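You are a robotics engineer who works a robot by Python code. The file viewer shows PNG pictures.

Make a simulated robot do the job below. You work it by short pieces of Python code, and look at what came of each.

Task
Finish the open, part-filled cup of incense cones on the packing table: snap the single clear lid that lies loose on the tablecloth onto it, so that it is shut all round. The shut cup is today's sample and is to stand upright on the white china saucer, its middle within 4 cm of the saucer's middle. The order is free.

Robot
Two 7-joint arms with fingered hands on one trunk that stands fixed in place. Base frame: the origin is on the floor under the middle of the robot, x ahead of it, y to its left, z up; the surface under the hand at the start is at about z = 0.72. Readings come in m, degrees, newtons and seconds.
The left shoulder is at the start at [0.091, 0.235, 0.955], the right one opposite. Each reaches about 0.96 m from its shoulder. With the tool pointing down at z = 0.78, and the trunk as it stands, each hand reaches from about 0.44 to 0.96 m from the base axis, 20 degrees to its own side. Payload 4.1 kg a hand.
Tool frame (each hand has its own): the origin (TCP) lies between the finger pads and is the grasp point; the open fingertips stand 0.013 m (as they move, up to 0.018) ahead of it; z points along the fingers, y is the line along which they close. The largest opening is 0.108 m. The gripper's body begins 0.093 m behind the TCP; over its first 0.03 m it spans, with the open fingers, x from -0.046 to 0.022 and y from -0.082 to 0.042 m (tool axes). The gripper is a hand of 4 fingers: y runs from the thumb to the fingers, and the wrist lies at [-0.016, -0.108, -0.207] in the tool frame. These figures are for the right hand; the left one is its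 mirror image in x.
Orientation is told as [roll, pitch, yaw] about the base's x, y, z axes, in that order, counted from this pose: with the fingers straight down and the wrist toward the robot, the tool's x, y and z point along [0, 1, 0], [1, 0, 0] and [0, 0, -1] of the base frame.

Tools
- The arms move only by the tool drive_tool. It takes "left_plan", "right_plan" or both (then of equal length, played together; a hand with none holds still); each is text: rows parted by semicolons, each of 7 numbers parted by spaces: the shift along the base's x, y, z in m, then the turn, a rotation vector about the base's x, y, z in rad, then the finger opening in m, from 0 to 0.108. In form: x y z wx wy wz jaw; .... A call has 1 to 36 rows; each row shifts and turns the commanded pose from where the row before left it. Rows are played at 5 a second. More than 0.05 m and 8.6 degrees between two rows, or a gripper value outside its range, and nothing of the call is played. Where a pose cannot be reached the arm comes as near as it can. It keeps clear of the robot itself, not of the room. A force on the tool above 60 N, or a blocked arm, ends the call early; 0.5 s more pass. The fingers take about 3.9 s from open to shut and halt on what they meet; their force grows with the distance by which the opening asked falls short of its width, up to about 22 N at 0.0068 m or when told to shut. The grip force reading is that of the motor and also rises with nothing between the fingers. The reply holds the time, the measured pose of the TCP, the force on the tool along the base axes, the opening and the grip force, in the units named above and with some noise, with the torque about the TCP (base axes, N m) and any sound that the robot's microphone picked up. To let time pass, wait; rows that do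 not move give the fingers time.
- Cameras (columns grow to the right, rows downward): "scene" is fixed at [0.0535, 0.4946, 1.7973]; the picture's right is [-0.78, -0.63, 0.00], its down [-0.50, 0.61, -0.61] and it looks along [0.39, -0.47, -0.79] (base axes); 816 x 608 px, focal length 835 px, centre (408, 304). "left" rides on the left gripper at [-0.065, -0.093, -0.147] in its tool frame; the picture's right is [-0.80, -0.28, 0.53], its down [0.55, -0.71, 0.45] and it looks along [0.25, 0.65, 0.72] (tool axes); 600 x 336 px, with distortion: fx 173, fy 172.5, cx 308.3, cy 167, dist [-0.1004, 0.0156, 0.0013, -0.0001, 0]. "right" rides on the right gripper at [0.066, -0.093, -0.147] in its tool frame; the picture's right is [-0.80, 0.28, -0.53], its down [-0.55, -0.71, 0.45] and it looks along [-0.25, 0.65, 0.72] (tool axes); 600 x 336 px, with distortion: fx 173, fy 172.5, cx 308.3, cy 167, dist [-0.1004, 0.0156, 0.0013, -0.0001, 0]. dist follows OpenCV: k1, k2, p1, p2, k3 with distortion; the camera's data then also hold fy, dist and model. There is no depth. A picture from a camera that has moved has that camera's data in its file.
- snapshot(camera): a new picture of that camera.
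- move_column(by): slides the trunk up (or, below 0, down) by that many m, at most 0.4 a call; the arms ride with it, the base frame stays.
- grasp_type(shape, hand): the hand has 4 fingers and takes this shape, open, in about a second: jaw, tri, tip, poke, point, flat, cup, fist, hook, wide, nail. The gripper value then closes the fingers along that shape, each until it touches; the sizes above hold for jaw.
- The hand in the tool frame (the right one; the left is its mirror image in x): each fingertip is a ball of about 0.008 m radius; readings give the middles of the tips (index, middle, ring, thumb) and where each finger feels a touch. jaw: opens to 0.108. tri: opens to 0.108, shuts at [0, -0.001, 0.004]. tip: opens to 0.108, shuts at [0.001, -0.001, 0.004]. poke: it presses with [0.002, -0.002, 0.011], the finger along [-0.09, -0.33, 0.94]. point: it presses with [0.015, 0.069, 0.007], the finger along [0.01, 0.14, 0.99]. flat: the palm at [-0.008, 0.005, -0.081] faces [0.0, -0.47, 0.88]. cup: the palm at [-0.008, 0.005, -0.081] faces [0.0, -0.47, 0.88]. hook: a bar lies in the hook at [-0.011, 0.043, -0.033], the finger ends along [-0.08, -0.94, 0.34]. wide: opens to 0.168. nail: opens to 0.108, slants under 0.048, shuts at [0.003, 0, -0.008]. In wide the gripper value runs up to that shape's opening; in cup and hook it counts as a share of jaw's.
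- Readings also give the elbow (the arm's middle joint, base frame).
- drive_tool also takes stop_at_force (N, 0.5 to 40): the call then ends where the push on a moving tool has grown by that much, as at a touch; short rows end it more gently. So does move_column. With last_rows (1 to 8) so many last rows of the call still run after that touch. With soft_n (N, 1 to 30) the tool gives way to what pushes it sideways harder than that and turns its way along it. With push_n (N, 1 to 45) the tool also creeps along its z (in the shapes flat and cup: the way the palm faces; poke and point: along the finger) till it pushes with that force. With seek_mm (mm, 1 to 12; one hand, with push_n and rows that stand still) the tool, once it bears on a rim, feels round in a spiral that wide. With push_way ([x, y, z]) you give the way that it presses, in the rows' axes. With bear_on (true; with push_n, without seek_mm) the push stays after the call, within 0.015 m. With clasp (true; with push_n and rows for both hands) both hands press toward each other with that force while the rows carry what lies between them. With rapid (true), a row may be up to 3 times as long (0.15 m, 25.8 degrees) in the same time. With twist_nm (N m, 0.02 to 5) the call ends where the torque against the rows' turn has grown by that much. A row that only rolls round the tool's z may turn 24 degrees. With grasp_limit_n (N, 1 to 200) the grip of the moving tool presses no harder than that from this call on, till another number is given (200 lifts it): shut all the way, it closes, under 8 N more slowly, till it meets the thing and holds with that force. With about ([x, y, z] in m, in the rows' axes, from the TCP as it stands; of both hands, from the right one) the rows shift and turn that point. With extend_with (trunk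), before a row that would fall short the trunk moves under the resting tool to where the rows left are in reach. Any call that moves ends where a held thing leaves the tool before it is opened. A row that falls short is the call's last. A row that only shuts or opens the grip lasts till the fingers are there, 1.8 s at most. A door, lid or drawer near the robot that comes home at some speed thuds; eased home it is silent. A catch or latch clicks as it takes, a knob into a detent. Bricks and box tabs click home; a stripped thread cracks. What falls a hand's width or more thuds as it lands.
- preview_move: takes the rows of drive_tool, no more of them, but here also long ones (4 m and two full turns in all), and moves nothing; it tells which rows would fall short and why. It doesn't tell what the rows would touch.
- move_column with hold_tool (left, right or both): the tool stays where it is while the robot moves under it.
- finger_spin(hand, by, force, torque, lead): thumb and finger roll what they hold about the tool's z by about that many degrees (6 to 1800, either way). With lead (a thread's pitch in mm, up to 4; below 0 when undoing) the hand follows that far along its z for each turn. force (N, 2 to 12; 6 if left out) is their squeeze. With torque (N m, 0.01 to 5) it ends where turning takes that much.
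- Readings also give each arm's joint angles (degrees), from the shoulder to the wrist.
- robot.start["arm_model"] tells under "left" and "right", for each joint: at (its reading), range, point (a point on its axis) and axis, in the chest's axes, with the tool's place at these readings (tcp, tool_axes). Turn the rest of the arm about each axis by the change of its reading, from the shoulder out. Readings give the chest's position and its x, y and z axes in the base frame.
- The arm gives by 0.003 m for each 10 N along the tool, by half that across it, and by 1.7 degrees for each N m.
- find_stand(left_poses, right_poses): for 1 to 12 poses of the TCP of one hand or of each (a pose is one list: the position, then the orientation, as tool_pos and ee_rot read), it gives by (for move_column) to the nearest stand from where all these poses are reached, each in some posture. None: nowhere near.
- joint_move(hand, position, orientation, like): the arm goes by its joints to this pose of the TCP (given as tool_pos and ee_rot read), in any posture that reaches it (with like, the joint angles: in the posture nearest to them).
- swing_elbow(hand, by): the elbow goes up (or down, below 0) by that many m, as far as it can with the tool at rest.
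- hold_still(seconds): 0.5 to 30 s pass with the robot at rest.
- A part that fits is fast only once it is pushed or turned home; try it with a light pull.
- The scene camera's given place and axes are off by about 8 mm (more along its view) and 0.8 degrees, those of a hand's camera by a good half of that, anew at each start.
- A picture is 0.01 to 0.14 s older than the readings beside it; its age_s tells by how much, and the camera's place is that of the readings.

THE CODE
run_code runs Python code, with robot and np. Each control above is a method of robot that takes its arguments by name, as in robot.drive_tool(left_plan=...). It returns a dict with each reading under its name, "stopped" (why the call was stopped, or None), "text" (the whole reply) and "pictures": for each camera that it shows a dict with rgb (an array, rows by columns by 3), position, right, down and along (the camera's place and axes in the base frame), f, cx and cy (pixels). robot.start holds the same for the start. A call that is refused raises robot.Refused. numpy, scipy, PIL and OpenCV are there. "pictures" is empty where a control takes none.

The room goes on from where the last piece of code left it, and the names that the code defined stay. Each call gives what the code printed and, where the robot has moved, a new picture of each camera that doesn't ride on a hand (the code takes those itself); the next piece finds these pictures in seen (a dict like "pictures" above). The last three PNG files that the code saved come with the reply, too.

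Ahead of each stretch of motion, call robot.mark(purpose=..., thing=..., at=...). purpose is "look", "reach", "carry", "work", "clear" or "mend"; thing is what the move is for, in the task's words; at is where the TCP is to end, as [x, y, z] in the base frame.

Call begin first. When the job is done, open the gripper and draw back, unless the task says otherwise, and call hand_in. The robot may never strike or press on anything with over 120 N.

Request:
begin()

```text
The code runs in /workdir/runs/start0.
t: 0.0
left_tool_pos: [0.6677, 0.1793, 0.9575]
left_ee_rot: [0.1, 0.1, 0.0]
left_wrist_force: [-0.7, 0.0, -0.4]
left_moment: [-0.01, -0.03, -0.01]
left_gripper_width: 0.1076
left_gripper_force: 0.1
left_shape: jaw
left_fingertips: [[-0.0085, 0.0605, 0.0048], [0.0102, 0.0621, 0.004], [0.028, 0.0619, 0.0004], [0.0064, -0.0606, 0.0018]]
left_joint angles: [71.6, 41.8, -26.7, 109.8, 54.3, -115.5, 56.2]
left_elbow: [0.4343, 0.4, 0.9176]
right_tool_pos: [0.5412, -0.4043, 1.019]
right_ee_rot: [0.0, 0.1, 0.1]
right_wrist_force: [0.5, 0.5, 0.7]
right_moment: [0.02, 0.0, 0.01]
right_gripper_width: 0.108
right_gripper_force: 0.0
right_shape: jaw
right_fingertips: [[0.0089, 0.0609, 0.0038], [-0.0099, 0.0617, 0.0044], [-0.0282, 0.0611, -0.0001], [-0.0067, -0.061, 0.0025]]
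right_joint angles: [60.9, 90.0, -17.4, 119.6, 90.2, -95.0, 46.6]
right_elbow: [0.2091, -0.5908, 1.0303]
trunk travel left (down, up): [-0.448, 0.492]
chest position: [0.0037, -0.0001, 0.9415]
chest axes: [[1.0, -0.0002, -0.0039], [0.0002, 1.0, 0.001], [0.0039, -0.001, 1.0]]
at 0 s; pictures: scene
```

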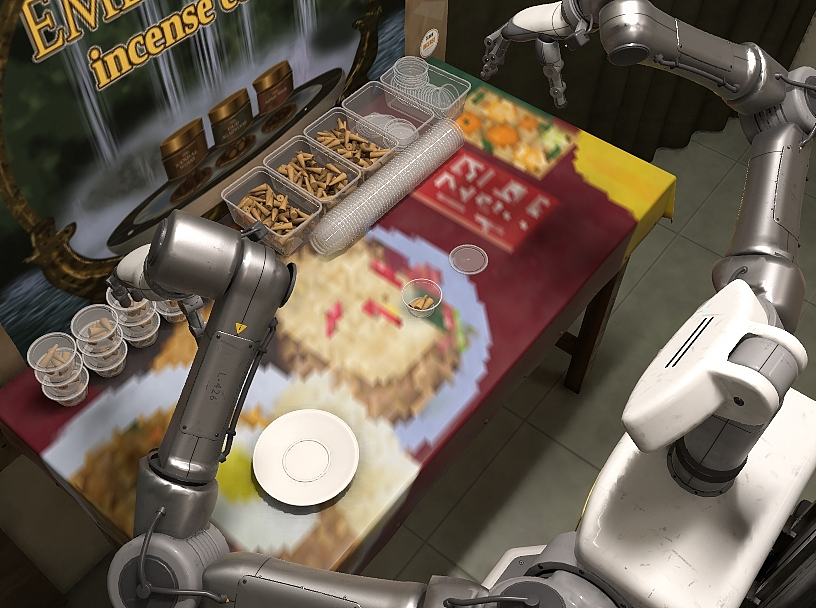

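```python
from PIL import Image
import cv2
print(robot.start.keys())
S=robot.start['pictures']['scene']
print({k:v for k,v in S.items() if k!='rgb'})
im=Image.fromarray(S['rgb'])
im.crop((380,220,520,340)).resize((1120,960),Image.BICUBIC).save('crop.png')
L=robot.snapshot(camera='left'); R=robot.snapshot(camera='right')
print(L['text'])
for n,r in (('left',L),('right',R)):
    p=r['pictures'][n]
    print({k:v for k,v in p.items() if k!='rgb'})
    Image.fromarray(p['rgb']).resize((1200,672),Image.BICUBIC).save(n+'.png')
print(robot.start['arm_model'])
```

```text
dict_keys(['stopped', 'text', 't', 'left_tool_pos', 'left_ee_rot', 'left_wrist_force', 'left_moment', 'left_gripper_width', 'left_gripper_force', 'left_shape', 'left_fingertips', 'left_joint angles', 'left_elbow', 'right_tool_pos', 'right_ee_rot', 'right_wrist_force', 'right_moment', 'right_gripper_width', 'right_gripper_force', 'right_shape', 'right_fingertips', 'right_joint angles', 'right_elbow', 'trunk travel left (down, up)', 'chest position', 'chest axes', 'pictures', 'arm_model'])
{'position': array([0.0535, 0.4946, 1.7973]), 'right': array([-0.7754, -0.6315,  0.    ]), 'down': array([-0.5001,  0.6141, -0.6106]), 'along': array([ 0.3855, -0.4734, -0.792 ]), 'f': 835.2, 'cx': 408.0, 'cy': 304.0, 'age_s': 0.037}
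taken
{'position': array([0.5765, 0.1142, 1.1036]), 'right': array([-0.2849, -0.7966, -0.5332]), 'down': array([-0.7058,  0.5507, -0.4457]), 'along': array([ 0.6487,  0.2493, -0.7191]), 'f': 173.0, 'cx': 308.3, 'cy': 167.0, 'fy': 172.5, 'dist': array([-1.004e-01,  1.560e-02,  1.300e-03, -1.000e-04,  0.000e+00]), 'model': 'radial', 'age_s': 0.041}
{'position': array([ 0.4493, -0.3387,  1.1659]), 'right': array([ 0.2837, -0.7985,  0.5309]), 'down': array([-0.7067, -0.5484, -0.4471]), 'along': array([ 0.6481, -0.2484, -0.7199]), 'f': 173.0, 'cx': 308.3, 'cy': 167.0, 'fy': 172.5, 'dist': array([-1.004e-01,  1.560e-02,  1.300e-03, -1.000e-04,  0.000e+00]), 'model': 'radial', 'age_s': 0.031}
{'left': {'at': [71.63, 41.79, -26.69, 109.8, 54.3, -115.53, 56.2], 'range': [[-66.0, 170.0], [-23.0, 147.0], [-147.0, 147.0], [2.0, 144.0], [-164.0, 164.0], [-115.0, 115.0], [-172.0, 172.0]], 'point': [[0.0663, 0.1666, 0.0004], [0.0869, 0.2358, 0.0146], [0.1861, 0.2912, -0.0023], [0.4319, 0.4008, -0.0219], [0.4769, 0.3293, 0.0489], [0.5507, 0.1974, 0.2273], [0.5841, 0.1974, 0.1836]], 'axis': [[0.0012, -0.9556, -0.2946], [0.3116, -0.2796, 0.9082], [-0.8635, -0.4822, 0.1478], [0.2144, -0.6162, -0.7578], [-0.137, 0.7492, -0.648], [-0.6602, -0.5568, -0.5041], [-0.6073, 0.0008, 0.7945]], 'slides': [False, False, False, False, False, False, False], 'tcp': [0.6603, 0.181, 0.0211], 'tool_axes': [[0.0001, 1.0, -0.001], [1.0, -0.0001, 0.0069], [0.0069, -0.001, -1.0]]}, 'right': {'at': [60.85, 90.02, -17.4, 119.65, 90.16, -94.97, 46.59], 'range': [[-66.0, 170.0], [-23.0, 147.0], [-147.0, 147.0], [2.0, 144.0], [-164.0, 164.0], [-115.0, 115.0], [-172.0, 172.0]], 'point': [[0.0663, -0.1647, 0.0007], [0.0853, -0.235, 0.0115], [0.1148, -0.3447, 0.0284], [0.2062, -0.5915, 0.088], [0.2763, -0.5366, 0.153],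 [0.4242, -0.4187, 0.2903], [0.4576, -0.4188, 0.2466]], 'axis': [[-0.0012, -0.955, 0.2965], [-0.4838, -0.2589, -0.836], [0.2572, -0.9551, 0.147], [-0.6537, -0.0599, 0.7544], [0.4913, 0.7246, 0.4833], [0.5775, -0.6864, 0.442], [0.607, -0.0011, -0.7947]], 'slides': [False, False, False, False, False, False, False], 'tcp': [0.5338, -0.4028, 0.0841], 'tool_axes': [[-0.0003, 1.0, -0.0015], [1.0, 0.0003, 0.0065], [0.0066, -0.0015, -1.0]]}}
at 0 s; pictures: crop.png, left.png, right.png
```

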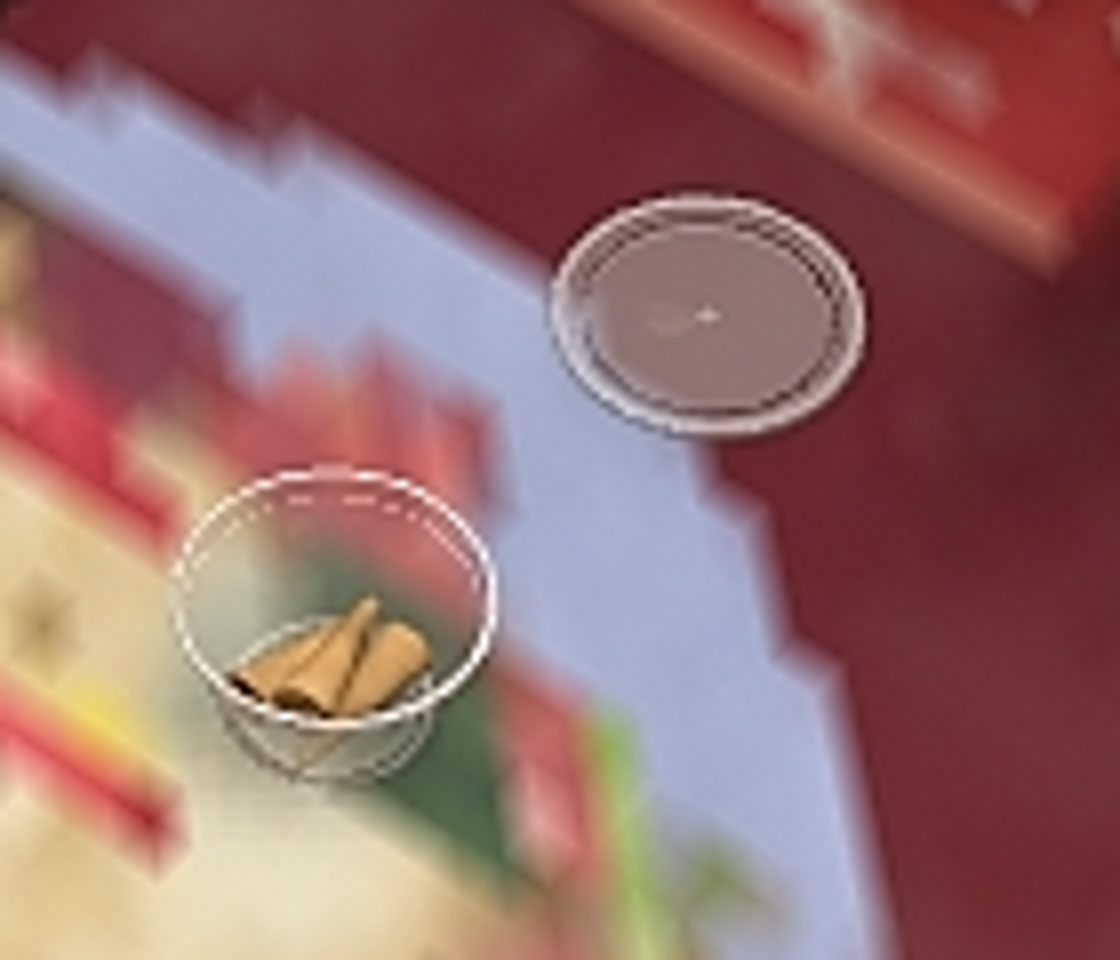

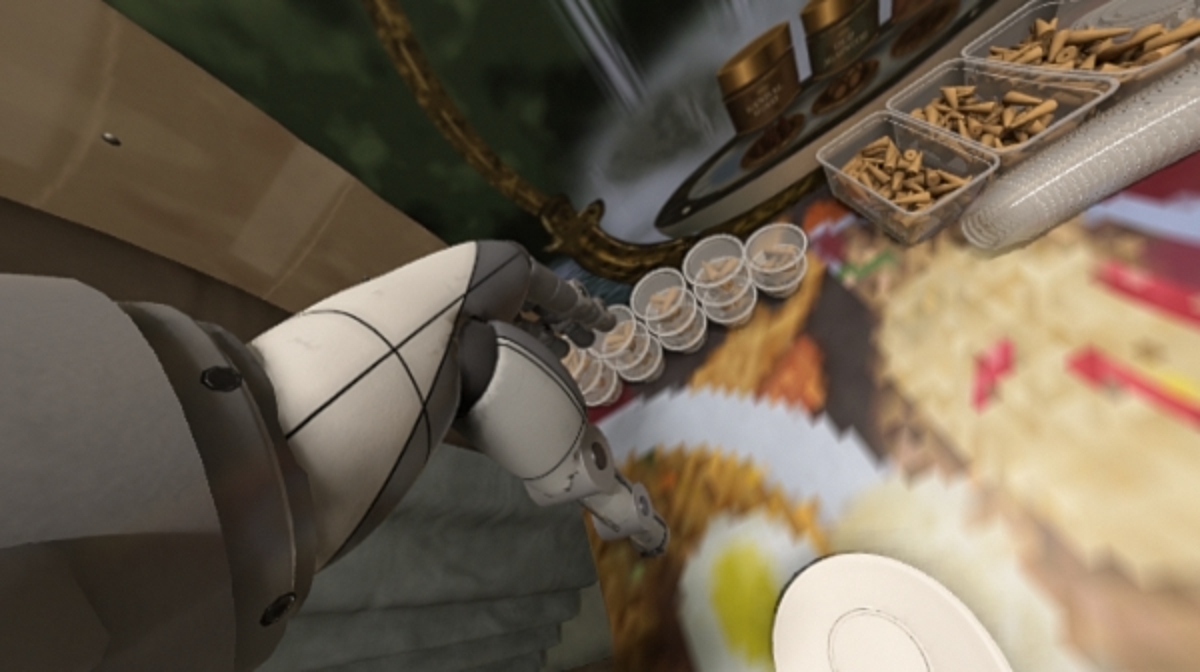

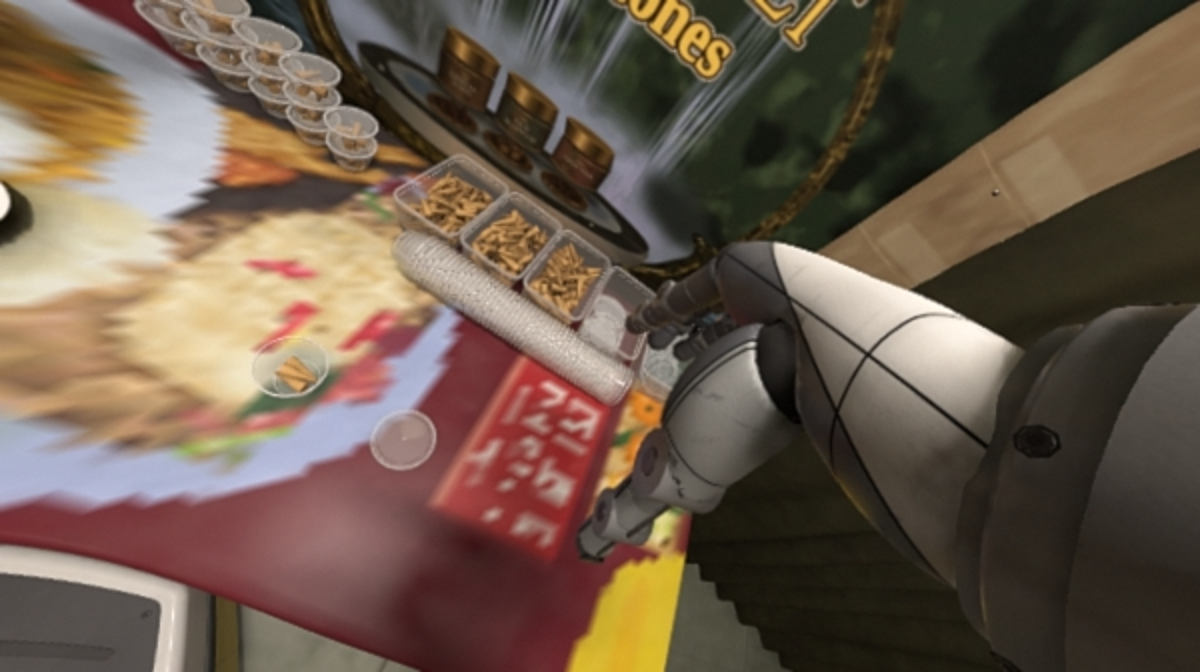

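```python
def ray(p,u,v):
    if 'dist' in p:
        K=np.array([[p['f'],0,p['cx']],[0,p['fy'],p['cy']],[0,0,1]])
        x,y=cv2.undistortPointsIter(np.array([[[u,v]]],float),K,np.array(p['dist']),None,None,(3,100,1e-9))[0,0]
    else:
        x,y=(u-p['cx'])/p['f'],(v-p['cy'])/p['f']
    d=x*np.array(p['right'])+y*np.array(p['down'])+np.array(p['along'])
    return np.array(p['position']),d/np.linalg.norm(d)
def onz(p,u,v,z):
    o,d=ray(p,u,v); return o+d*(z-o[2])/d[2]
def proj(p,P):
    P=np.atleast_2d(P)-np.array(p['position'])
    c=np.stack([P@p['right'],P@p['down'],P@p['along']],1)
    if 'dist' in p:
        K=np.array([[p['f'],0,p['cx']],[0,p['fy'],p['cy']],[0,0,1]])
        return cv2.projectPoints(c,np.zeros(3),np.zeros(3),K,np.array(p['dist']))[0][:,0]
    return np.stack([p['cx']+p['f']*c[:,0]/c[:,2],p['cy']+p['f']*c[:,1]/c[:,2]],1)
def tri(rs):
    A=np.zeros((3,3));b=np.zeros(3)
    for o,d in rs:
        M=np.eye(3)-np.outer(d,d);A+=M;b+=M@o
    P=np.linalg.solve(A,b)
    return P,[np.linalg.norm(np.cross(P-o,d)) for o,d in rs]
R0=R['pictures']['right'];L0=L['pictures']['left']
def crop(p,box,s,name):
    Image.fromarray(p['rgb']).crop(box).resize(((box[2]-box[0])*s,(box[3]-box[1])*s),Image.BICUBIC).save(name)
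print('lid',tri([ray(S,380+708/8-.5,220+315/8-.5),ray(R0,403.5/2-.5,439/2-.5)]))
print('cup rim',tri([ray(S,380+335/8-.5,220+597/8-.5),ray(R0,290/2-.5,367/2-.5)]))
print('cup bottom',onz(S,380+328/8-.5,220+700/8-.5,.72))
print('saucer',tri([ray(S,305,460),ray(L0,878/2,655/2)]),onz(S,305,460,.725))
crop(R0,(110,150,240,250),8,'right.png')
crop(S,(230,390,390,530),6,'crop.png')
crop(S,(10,270,210,420),5,'left.png')
```

```text
lid (array([ 0.55216831, -0.29803149,  0.70995099]), [np.float64(0.0121867226558895), np.float64(0.012186722655889487)])
cup rim (array([ 0.55071118, -0.16529559,  0.74311705]), [np.float64(0.011144503276495077), np.float64(0.011144503276495151)])
cup bottom [ 0.55824099 -0.15738163  0.72      ]
saucer (array([0.50332448, 0.15555607, 0.73329103]), [np.float64(0.010759427268577721), np.float64(0.010759427268577797)]) [0.51235783 0.16225408 0.725     ]
at 0 s; pictures: right.png, crop.png, left.png
```

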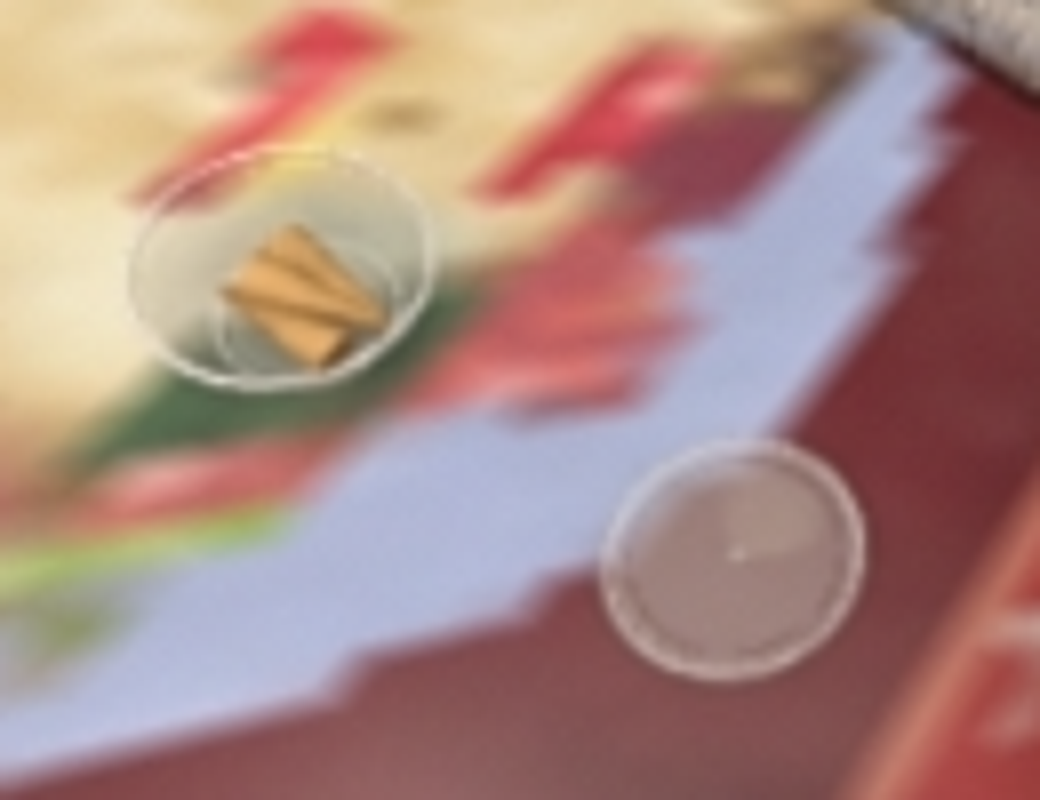

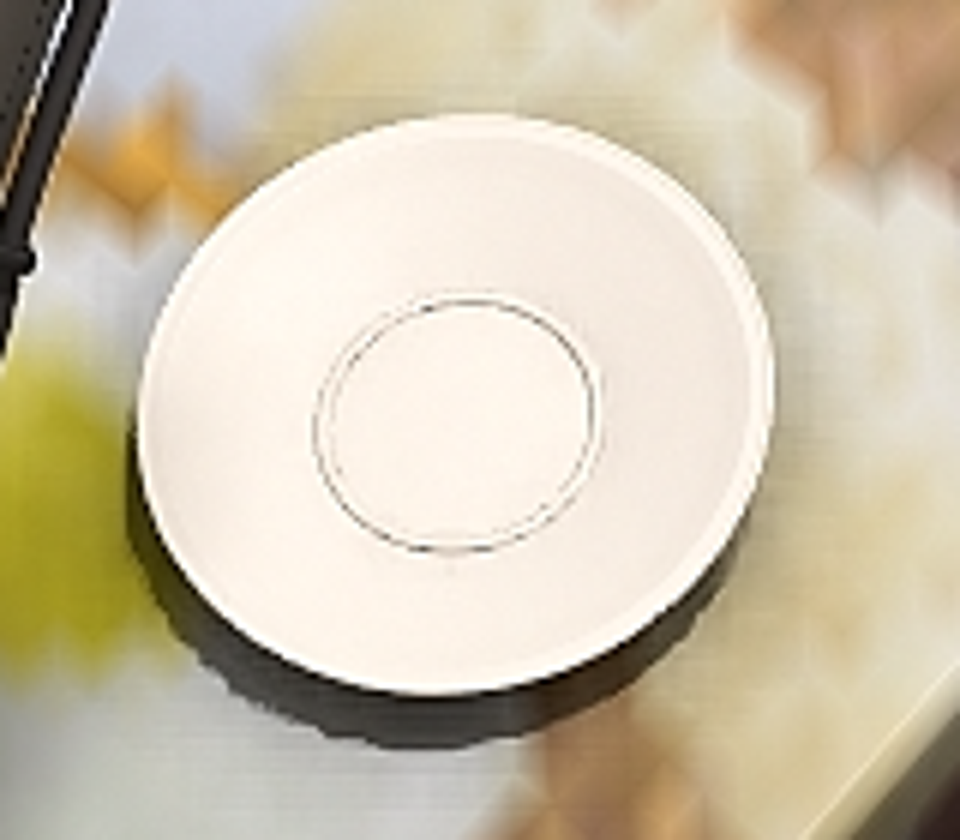

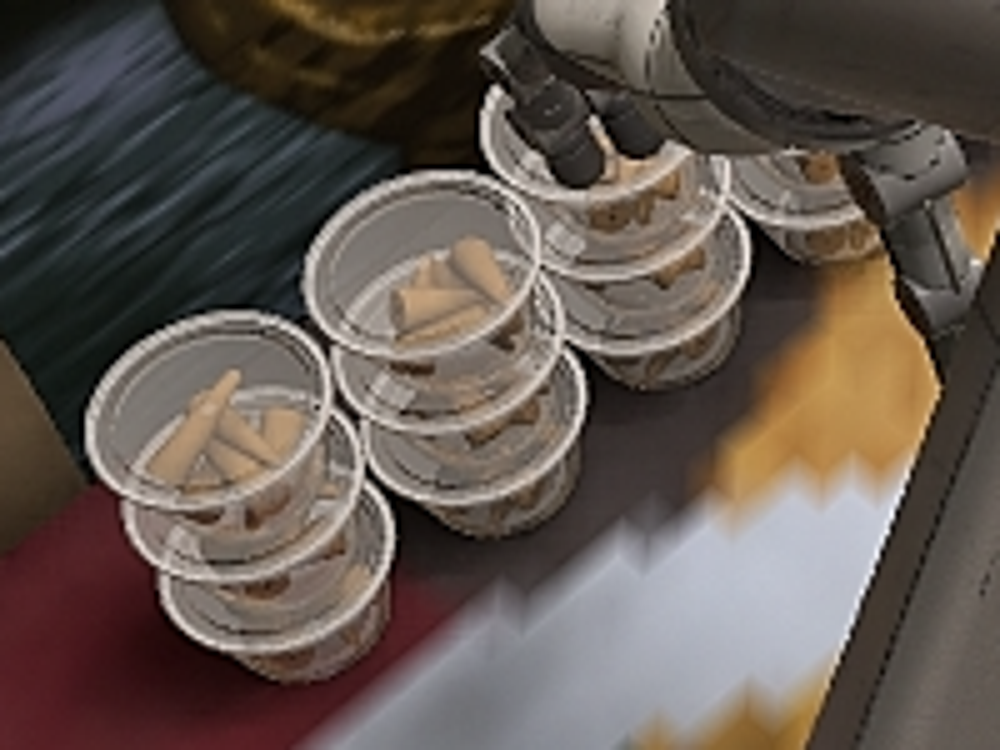

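```python
from scipy.optimize import least_squares
from scipy.ndimage import map_coordinates, gaussian_filter
from scipy.spatial.transform import Rotation as Rot
def fitc(P):
    A=np.c_[2*P[:,:2],np.ones(len(P))];s=np.linalg.lstsq(A,(P[:,:2]**2).sum(1),rcond=None)[0]
    return s[:2],np.sqrt(s[2]+s[0]**2+s[1]**2)
def cp(pts,box,s): return [(box[0]+u/s-.5,box[1]+v/s-.5) for u,v in pts]
lidR=cp([(603,565),(745,438),(864,545),(725,680),(640,480),(830,468),(825,635),(635,645)],(110,150),8)
cupR=cp([(130,285),(295,146),(435,250),(265,387),(180,190),(390,175),(385,345),(175,360)],(110,150),8)
lidS=cp([(552,312),(705,197),(866,318),(712,434)],(380,220),8)
cupS=cp([(175,595),(335,470),(494,600),(335,723)],(380,220),8)
for n,p,pts,z in (('lidR',R0,lidR,.724),('lidS',S,lidS,.724),('cupR',R0,cupR,.755),('cupS',S,cupS,.755)):
    print(n,fitc(np.array([onz(p,u,v,z) for u,v in pts])))
print(robot.preview_move(right_plan="0.003 0.1 -0.2 0 0 0 0.09; 0 0 -0.088 0 0 0 0.09; 0 0 0.06 0 0 0 0.06; 0 0.135 0 0 0 0 0.06; 0 0 -0.03 0 0 0 0.06;0 0 0.05 0 0 0 0.06; -0.04 0.32 0 0 0 0.6 0.06; 0 0 -0.045 0 0 0 0.06")['text'])
crop(S,(460,0,620,130),6,'crop.png')
crop(R0,(270,120,420,300),6,'right.png')
def tips(r,h):
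    Rm=toolR(r[h+'_ee_rot']);return np.array(r[h+'_tool_pos'])+np.array(r[h+'_fingertips'])@Rm.T
def toolR(e): return Rot.from_euler('xyz',e,degrees=True).as_matrix()@np.array([[0,1,0],[1,0,0],[0,0,-1.]])
print((proj(S,tips(robot.start,'right'))+.5-[460,0])*6)
print((proj(R0,tips(robot.start,'right'))+.5-[270,120])*6)
print((proj(S,tips(robot.start,'left'))+.5-[10,270])*5)
```

```text
lidR (array([ 0.53841399, -0.3036718 ]), np.float64(0.033383486644221895))
lidS (array([ 0.5581123 , -0.28628134]), np.float64(0.03312811198114746))
cupR (array([ 0.53918975, -0.17449426]), np.float64(0.031764511724952434))
cupS (array([ 0.55731457, -0.1576255 ]), np.float64(0.03188346297870987))
every row is in reach
right fingertips at the last pose, as now bent (base frame): [[0.549, 0.193, 0.763], [0.56, 0.178, 0.763], [0.571, 0.163, 0.767], [0.457, 0.111, 0.766]]
[[237.63886552 453.55866192]
 [278.01838976 418.07606244]
 [323.19010422 369.2869173 ]
 [688.15805825 615.52955863]]
[[272.44963616 240.63144107]
 [339.54093364 287.21480119]
 [415.23815366 325.29277517]
 [145.16946314 868.53480354]]
[[ 762.99193806   93.53464333]
 [ 702.04292877  132.46281801]
 [ 644.63424835  166.65927456]
 [1039.39371883  364.8468446 ]]
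at 0 s; pictures: scene, crop.png, right.png
```

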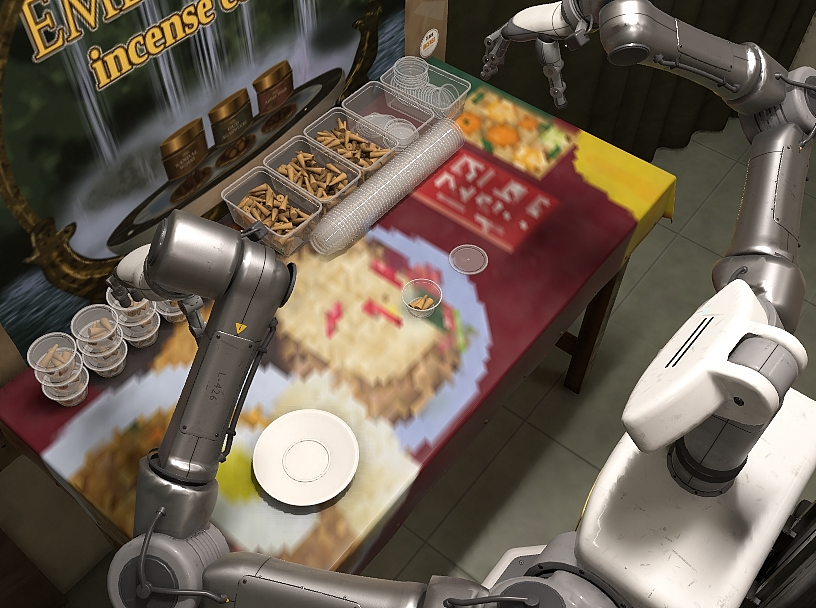

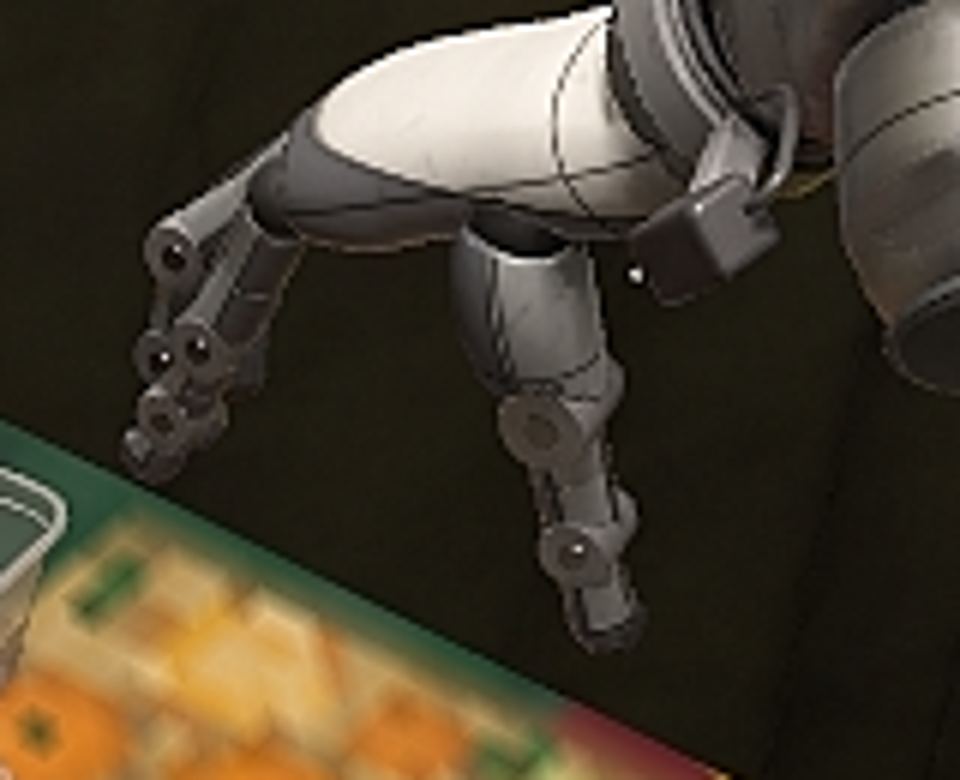

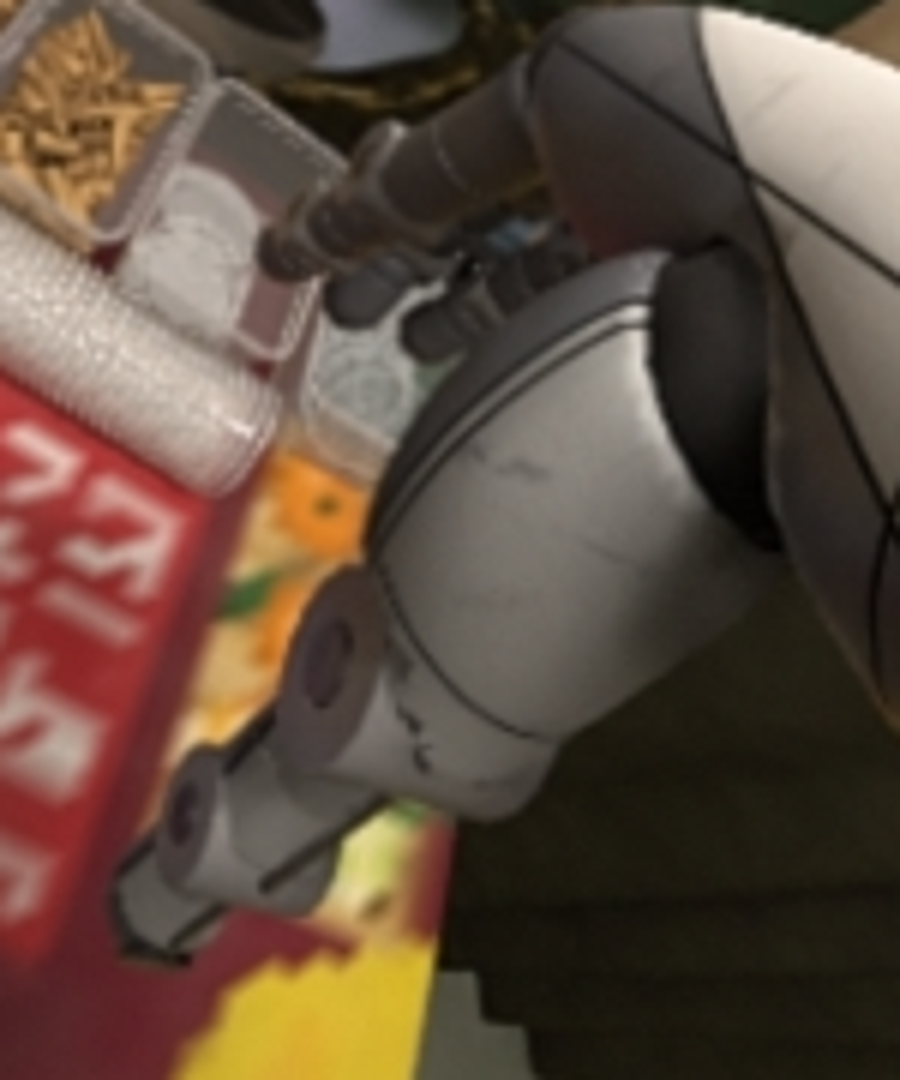

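```python
cmd=np.array(robot.start['right_tool_pos'],float)
views=[(robot.start,R0)]
def rows(d,w=(0,0,0),j0=None,j1=None,n=8,ease=True):
    t=np.linspace(0,1,n+1); s=(3*t**2-2*t**3) if ease else t
    out=[]
    for i in range(n):
        ds=s[i+1]-s[i]; j=j0+(j1-j0)*t[i+1]
        out.append(' '.join('%.5f'%x for x in [*(np.array(d)*ds),*(np.array(w)*ds),j]))
    return '; '.join(out)
def show(r,h='right'):
    print('\n'.join(l for l in r['text'].split('\n') if not l.startswith('left_' if h=='right' else 'right_') and not l.startswith('trunk')))
def snap(r,name='right.png',box=(150,80,450,336),s=4):
    p=robot.snapshot(camera='right')['pictures']['right'];views.append((r,p));crop(p,box,s,name);return p
robot.mark(purpose='reach',thing='clear lid',at=[0.54,-0.302,0.733])
r=robot.grasp_type(shape='tri',hand='right')
tgt=np.array([0.540,-0.302,0.785])
r=robot.drive_tool(right_plan=rows(tgt-cmd,j0=.108,j1=.088,n=10));cmd=tgt
show(r);R1=snap(r)
Image.fromarray(R1['rgb']).resize((1200,672),Image.BICUBIC).save('full.png')
```

```text
t: 4.1
right_tool_pos: [0.5382, -0.3019, 0.7856]
right_ee_rot: [0.1, 0.1, 0.1]
right_wrist_force: [-0.4, -0.3, -0.1]
right_moment: [0.03, -0.03, -0.02]
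right_gripper_width: 0.0889
right_gripper_force: 0.0
right_shape: tri
right_fingertips: [[0.0085, 0.0511, 0.0045], [-0.0099, 0.0522, 0.0036], [-0.0271, -0.0082, -0.0596], [-0.0066, -0.0522, 0.0039]]
right_joint angles: [40.0, 77.7, -31.8, 141.3, 56.6, -84.9, 68.6]
right_elbow: [0.2344, -0.5891, 0.9113]
right joints allow a turn about the tool's z of: [90.0, -240.0]
chest position: [0.0037, 0.0001, 0.9415]
chest axes: [[1.0, 0.0, -0.0039], [0.0, 1.0, 0.0008], [0.0039, -0.0008, 1.0]]
at 4 s; pictures: scene, right.png, full.png
```

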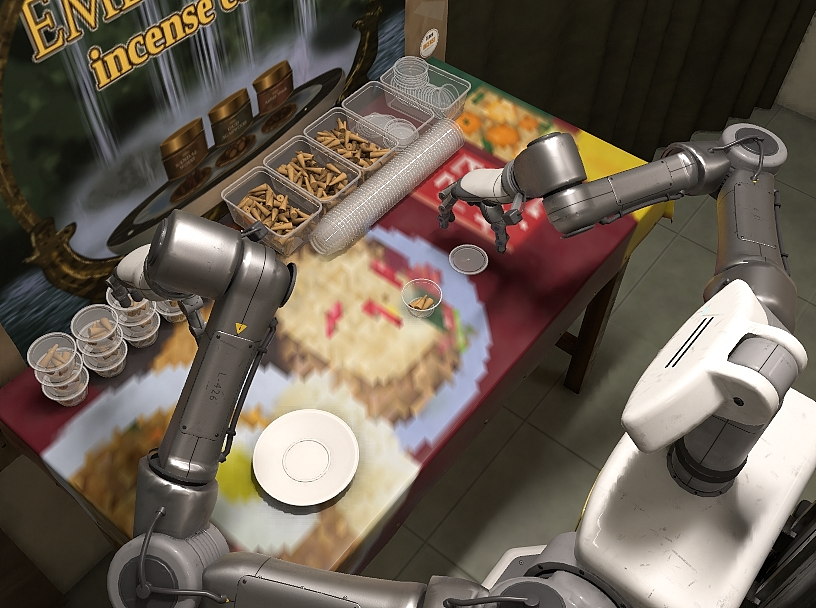

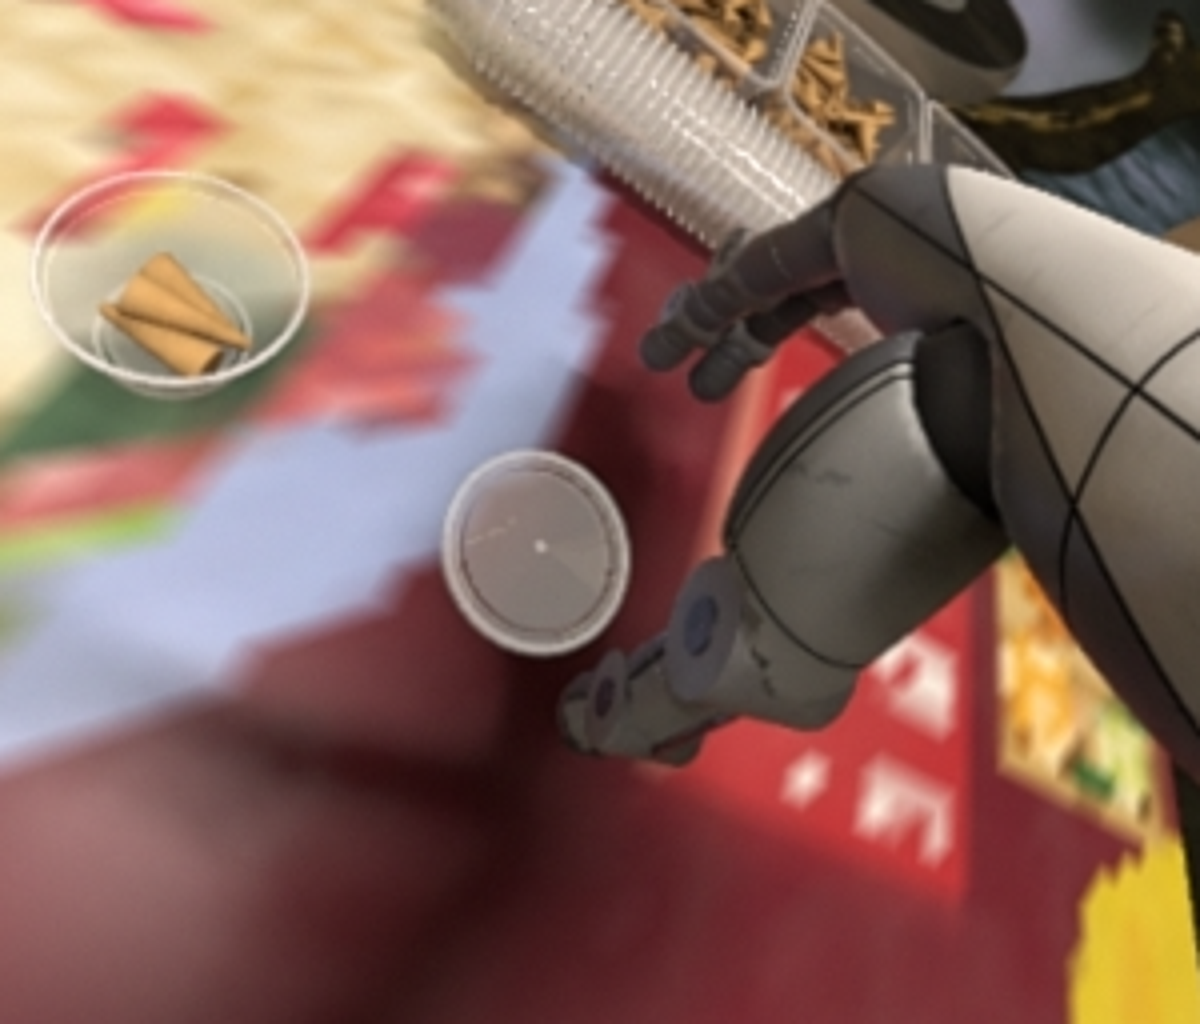

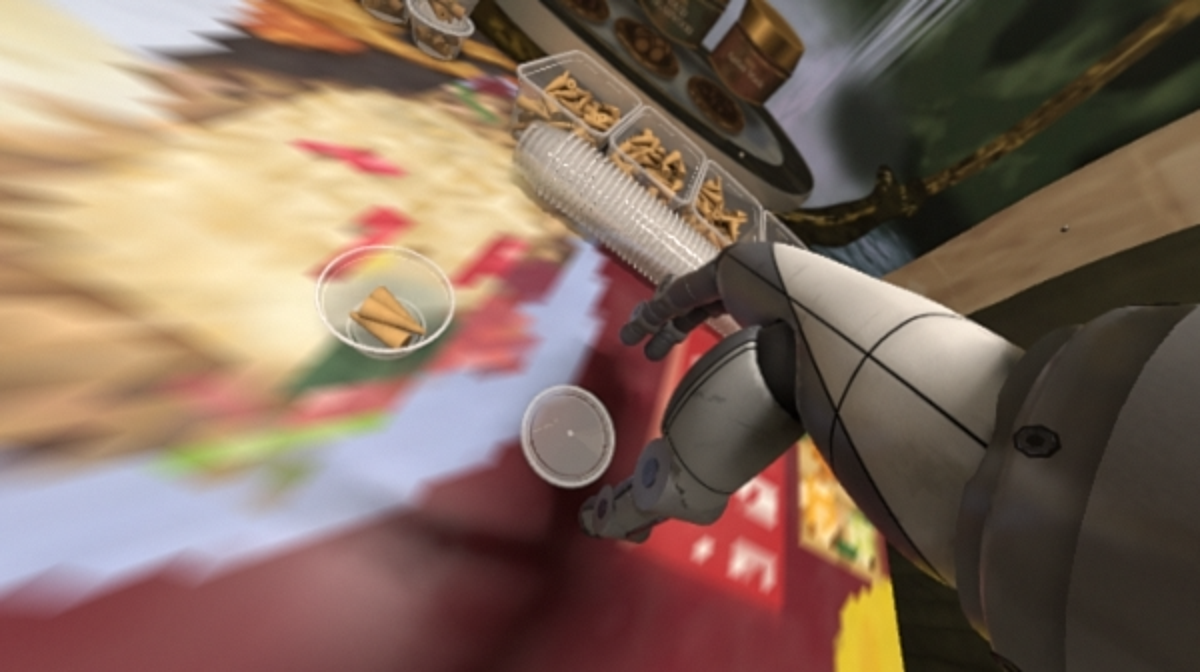

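```python
def avg(n=6):
    ps=[robot.snapshot(camera='right')['pictures']['right'] for _ in range(n)]
    p=dict(ps[0]);p['rgb']=np.mean([q['rgb'] for q in ps],0).round().astype(np.uint8)
    for k in('position','right','down','along'):p[k]=np.mean([q[k] for q in ps],0)
    return p
R1=avg();print(R1['position'])
def adj(p,w,t=(0,0,0)):
    M=np.stack([p['right'],p['down'],p['along']],1)
    q=dict(p);q['position']=p['position']+M@np.array(t)
    M=M@Rot.from_rotvec(w).as_matrix()
    q['right'],q['down'],q['along']=M.T;return q
gx,gy=np.meshgrid(np.arange(.43,.70,.002),np.arange(-.34,.12,.002))
G=np.c_[gx.ravel(),gy.ravel()]
m=(np.hypot(G[:,0]-.55,G[:,1]+.165)>.06)&(G[:,1]>-.25)&(G[:,0]<.68)
G=G[m]
def inside(p,G):
    uv=proj(p,np.c_[G,np.full(len(G),.72)]);return (uv[:,0]>8)&(uv[:,0]<590)&(uv[:,1]>8)&(uv[:,1]<328)
G=G[inside(R0,G)&inside(R1,G)]
def chroma(p,s):
    a=p['rgb'].astype(float);a=np.stack([gaussian_filter(a[...,i],s) for i in range(3)],-1)+5
    return a/a.sum(-1,keepdims=True)
c0,c1=chroma(R0,.7),chroma(R1,1.3)
def samp(c,uv): return np.stack([map_coordinates(c[...,i],[uv[:,1],uv[:,0]],order=1) for i in range(3)],1)
def res(x):
    P=np.c_[G,np.full(len(G),x[3])]
    d=samp(c0,proj(adj(R0,x[:3]),P))-samp(c1,proj(adj(R1,x[:3]),P))
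    return (d-d.mean(0)).ravel()
s=least_squares(res,[0,0,0,.72],loss='soft_l1',f_scale=.01,diff_step=None,x_scale=[.01,.01,.01,.003],jac='3-point')
print(np.degrees(s.x[:3]),s.x[3],s.cost,.5*(res([0,0,0,.72])**2).sum(),len(G))
W=s.x[:3]
def ridge(p,c,rad,z,span=.004,n=72,ang=None):
    g=p['rgb'].astype(float).min(-1);g=gaussian_filter(g,.6)-gaussian_filter(g,1.6)
    out=[]
    for a in (np.linspace(0,2*np.pi,n,endpoint=False) if ang is None else ang):
        rr=rad+np.linspace(-span,span,61)
        uv=proj(p,np.c_[c[0]+rr*np.cos(a),c[1]+rr*np.sin(a),np.full(61,z)])
        v=map_coordinates(g,[uv[:,1],uv[:,0]],order=3);i=v.argmax()
        if 0<i<60 and v[i]>2: out.append(uv[i])
    return np.array(out)
def fit3(obs,x0):
    def f(x): return np.concatenate([[np.hypot(*(onz(p,u,v,x[2])[:2]-x[:2]))-x[3] for u,v in pts] for p,pts in obs])
    s=least_squares(f,x0,loss='soft_l1',f_scale=.0004);return s.x.round(4),np.median(abs(s.fun))
lid0=ridge(R0,(.5384,-.3037),.032,.724);cup0=ridge(R0,(.5392,-.1745),.0317,.755)
cl,rl=fitc(np.array([onz(R1,u,v,.724) for u,v in cp([(447,545),(528,455),(627,555),(545,652)],(150,80),4)]))
cc,rc=fitc(np.array([onz(R1,u,v,.755) for u,v in cp([(35,270),(160,174),(306,285),(180,385)],(150,80),4)]))
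print(cl,rl,cc,rc)
lid1=ridge(R1,cl,rl,.724,.003);cup1=ridge(R1,cc,rc,.755,.003)
for w in (np.zeros(3),W):
    print('lid',fit3([(adj(R0,w),lid0),(adj(R1,w),lid1)],[*cl,.724,rl]))
    print('cup',fit3([(adj(R0,w),cup0),(adj(R1,w),cup1)],[*cc,.755,rc]))
    print((proj(adj(R1,w),tips(r,'right'))+.5-[250,140])*8)
crop(R1,(250,140,370,280),8,'right.png')
crop(R1,(145,110,240,190),10,'crop.png')
```

```text
[ 0.4445 -0.2369  0.9329]
[-1.08771699 -0.18238117  0.42513911] 0.7186720149496911 0.11535790001402334 0.48168845894142803 14464
[ 0.53624193 -0.30483485] 0.032630253128654356 [ 0.53685227 -0.17355348] 0.0319814463632371
lid (array([ 0.5375, -0.3043,  0.7232,  0.0321]), np.float64(0.00047638111731107893))
cup (array([ 0.5395, -0.1717,  0.751 ,  0.0325]), np.float64(0.00025183405556643626))
[[505.93611085 197.27970457]
 [601.66361342 253.03085994]
 [965.00722283 499.93907233]
 [372.7699999  900.44822354]]
lid (array([ 0.5315, -0.3045,  0.7247,  0.0317]), np.float64(0.00018245796186914034))
cup (array([ 0.5348, -0.1745,  0.7549,  0.0317]), np.float64(0.0001457096407178407))
[[510.08853943 170.79532976]
 [606.20698674 225.8682324 ]
 [970.30506064 469.94241855]
 [382.71127573 870.57940366]]
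at 4 s; pictures: right.png, crop.png
```

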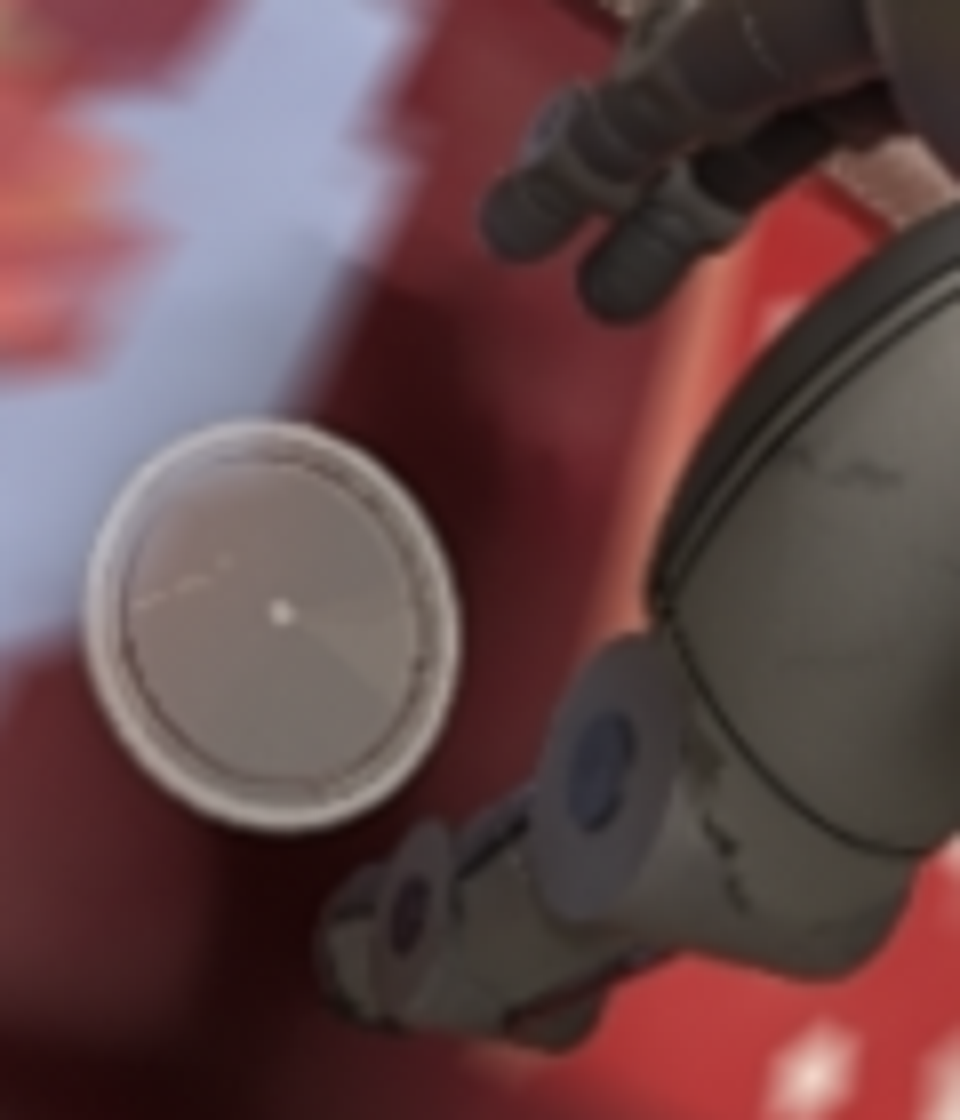

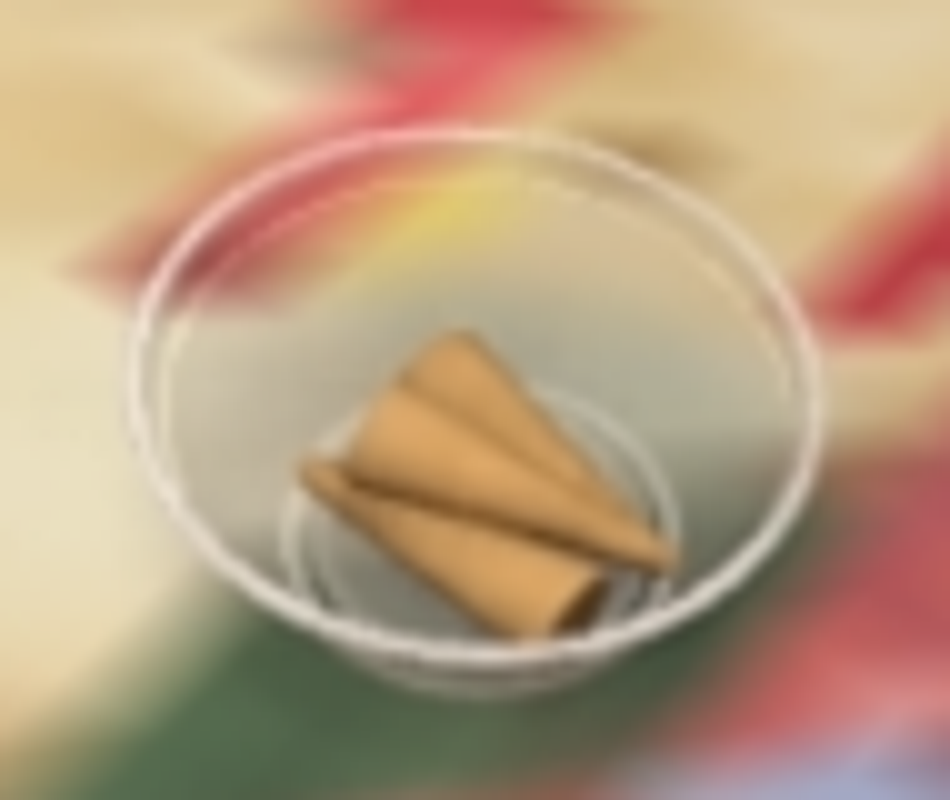

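```python
T0=np.array([[0,1,0],[1,0,0],[0,0,-1.]])
def toolcam(): 
    q=dict(R0);Rm=toolR(robot.start['right_ee_rot'])
    q['position']=Rm.T@(R0['position']-np.array(robot.start['right_tool_pos']))
    for k in('right','down','along'):q[k]=Rm.T@R0[k]
    return q
TC=toolcam();print(TC['position'])
ft=np.array(r['right_fingertips'])[[0,1,3]];ob=np.array(cp([(524,217),(622,278),(385,950)],(250,140),8))
ft0=np.array(robot.start['right_fingertips']);ob0=np.array(cp([(288,252),(355,298),(432,335),(160,915)],(270,120),6))
def f(t): return np.r_[(proj(adj(TC,W,t),np.r_[ft,ft0])-np.r_[ob,ob0]).ravel(),t/.005*.7]
s=least_squares(f,np.zeros(3));Tt=s.x;print(Tt,s.fun.round(1))
A=lambda p:adj(p,W,Tt)
print('lid',fit3([(A(R0),lid0),(A(R1),lid1)],[*cl,.724,rl]))
print('cup',fit3([(A(R0),cup0),(A(R1),cup1)],[*cc,.755,rc]))
print('table',.71867+(A(R1)['position']-R1['position'])[2])
print('lid outer',fitc(np.array([onz(A(R1),u,v,.725) for u,v in cp([(84,600),(255,417),(461,630),(290,832)],(250,140),8)])))
print('dot',[onz(A(R1),*cp([(281,611)],(250,140),8)[0],z) for z in(.722,.725,.728)])
```

```text
[ 0.0657603  -0.09204162 -0.14673958]
[-0.00146999 -0.00622221  0.00530359] [-0.3  0.5 -0.2 -0.2  1.1  1.9 -0.7 -0.5 -0.4 -0.4 -0.3 -0.2  0.3 -1.4
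 -0.2 -0.9  0.7]
lid (array([ 0.5389, -0.3012,  0.7229,  0.0317]), np.float64(0.0001823539415489843))
cup (array([ 0.5422, -0.1712,  0.7531,  0.0317]), np.float64(0.00014527077300445848))
table 0.7168528581876534
lid outer (array([ 0.53820039, -0.30073837]), np.float64(0.033496298831435734))
dot [array([ 0.53942496, -0.30089779,  0.722     ]), array([ 0.53816938, -0.29993267,  0.725     ]), array([ 0.53691381, -0.29896755,  0.728     ])]
at 4 s; pictures: none, as the robot has not moved
```

```python
robot.mark(purpose='reach',thing='clear lid',at=[0.538,-0.299,0.731])
pl=rows([0,.003,-.045],j0=.088,j1=.080,n=9,ease=False)+'; '+rows([0,0,-.015],j0=.08,j1=.08,n=12,ease=False)
r=robot.drive_tool(right_plan=pl,stop_at_force=2.5);show(r)
R2=avg();crop(R2,(250,140,370,280),8,'right.png')
```

```text
t: 8.4
right_tool_pos: [0.5397, -0.2988, 0.7331]
right_ee_rot: [0.0, 0.0, 0.1]
right_wrist_force: [0.7, 0.4, 0.7]
right_moment: [-0.02, -0.02, -0.02]
right_gripper_width: 0.0812
right_gripper_force: 0.1
right_shape: tri
right_fingertips: [[0.0088, 0.0479, 0.0038], [-0.0105, 0.0482, 0.0039], [-0.0271, -0.0082, -0.0596], [-0.0052, -0.048, 0.0036]]
right_touch: [-, [-0.0139, 0.0484, 0.0133], -, -]
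right_joint angles: [34.6, 74.1, -36.1, 140.4, 46.7, -82.5, 68.9]
right_elbow: [0.2286, -0.5846, 0.8724]
right joints allow a turn about the tool's z of: [90.0, -240.0]
chest position: [0.0036, 0.0001, 0.9415]
chest axes: [[1.0, 0.0, -0.0038], [0.0, 1.0, 0.0007], [0.0038, -0.0007, 1.0]]
stopped in row 19 (right hand): the force on the tool changed by as much as was asked; the commanded pose now lies on the row's line, as far along as the tool got
at 8 s; pictures: scene, right.png
```

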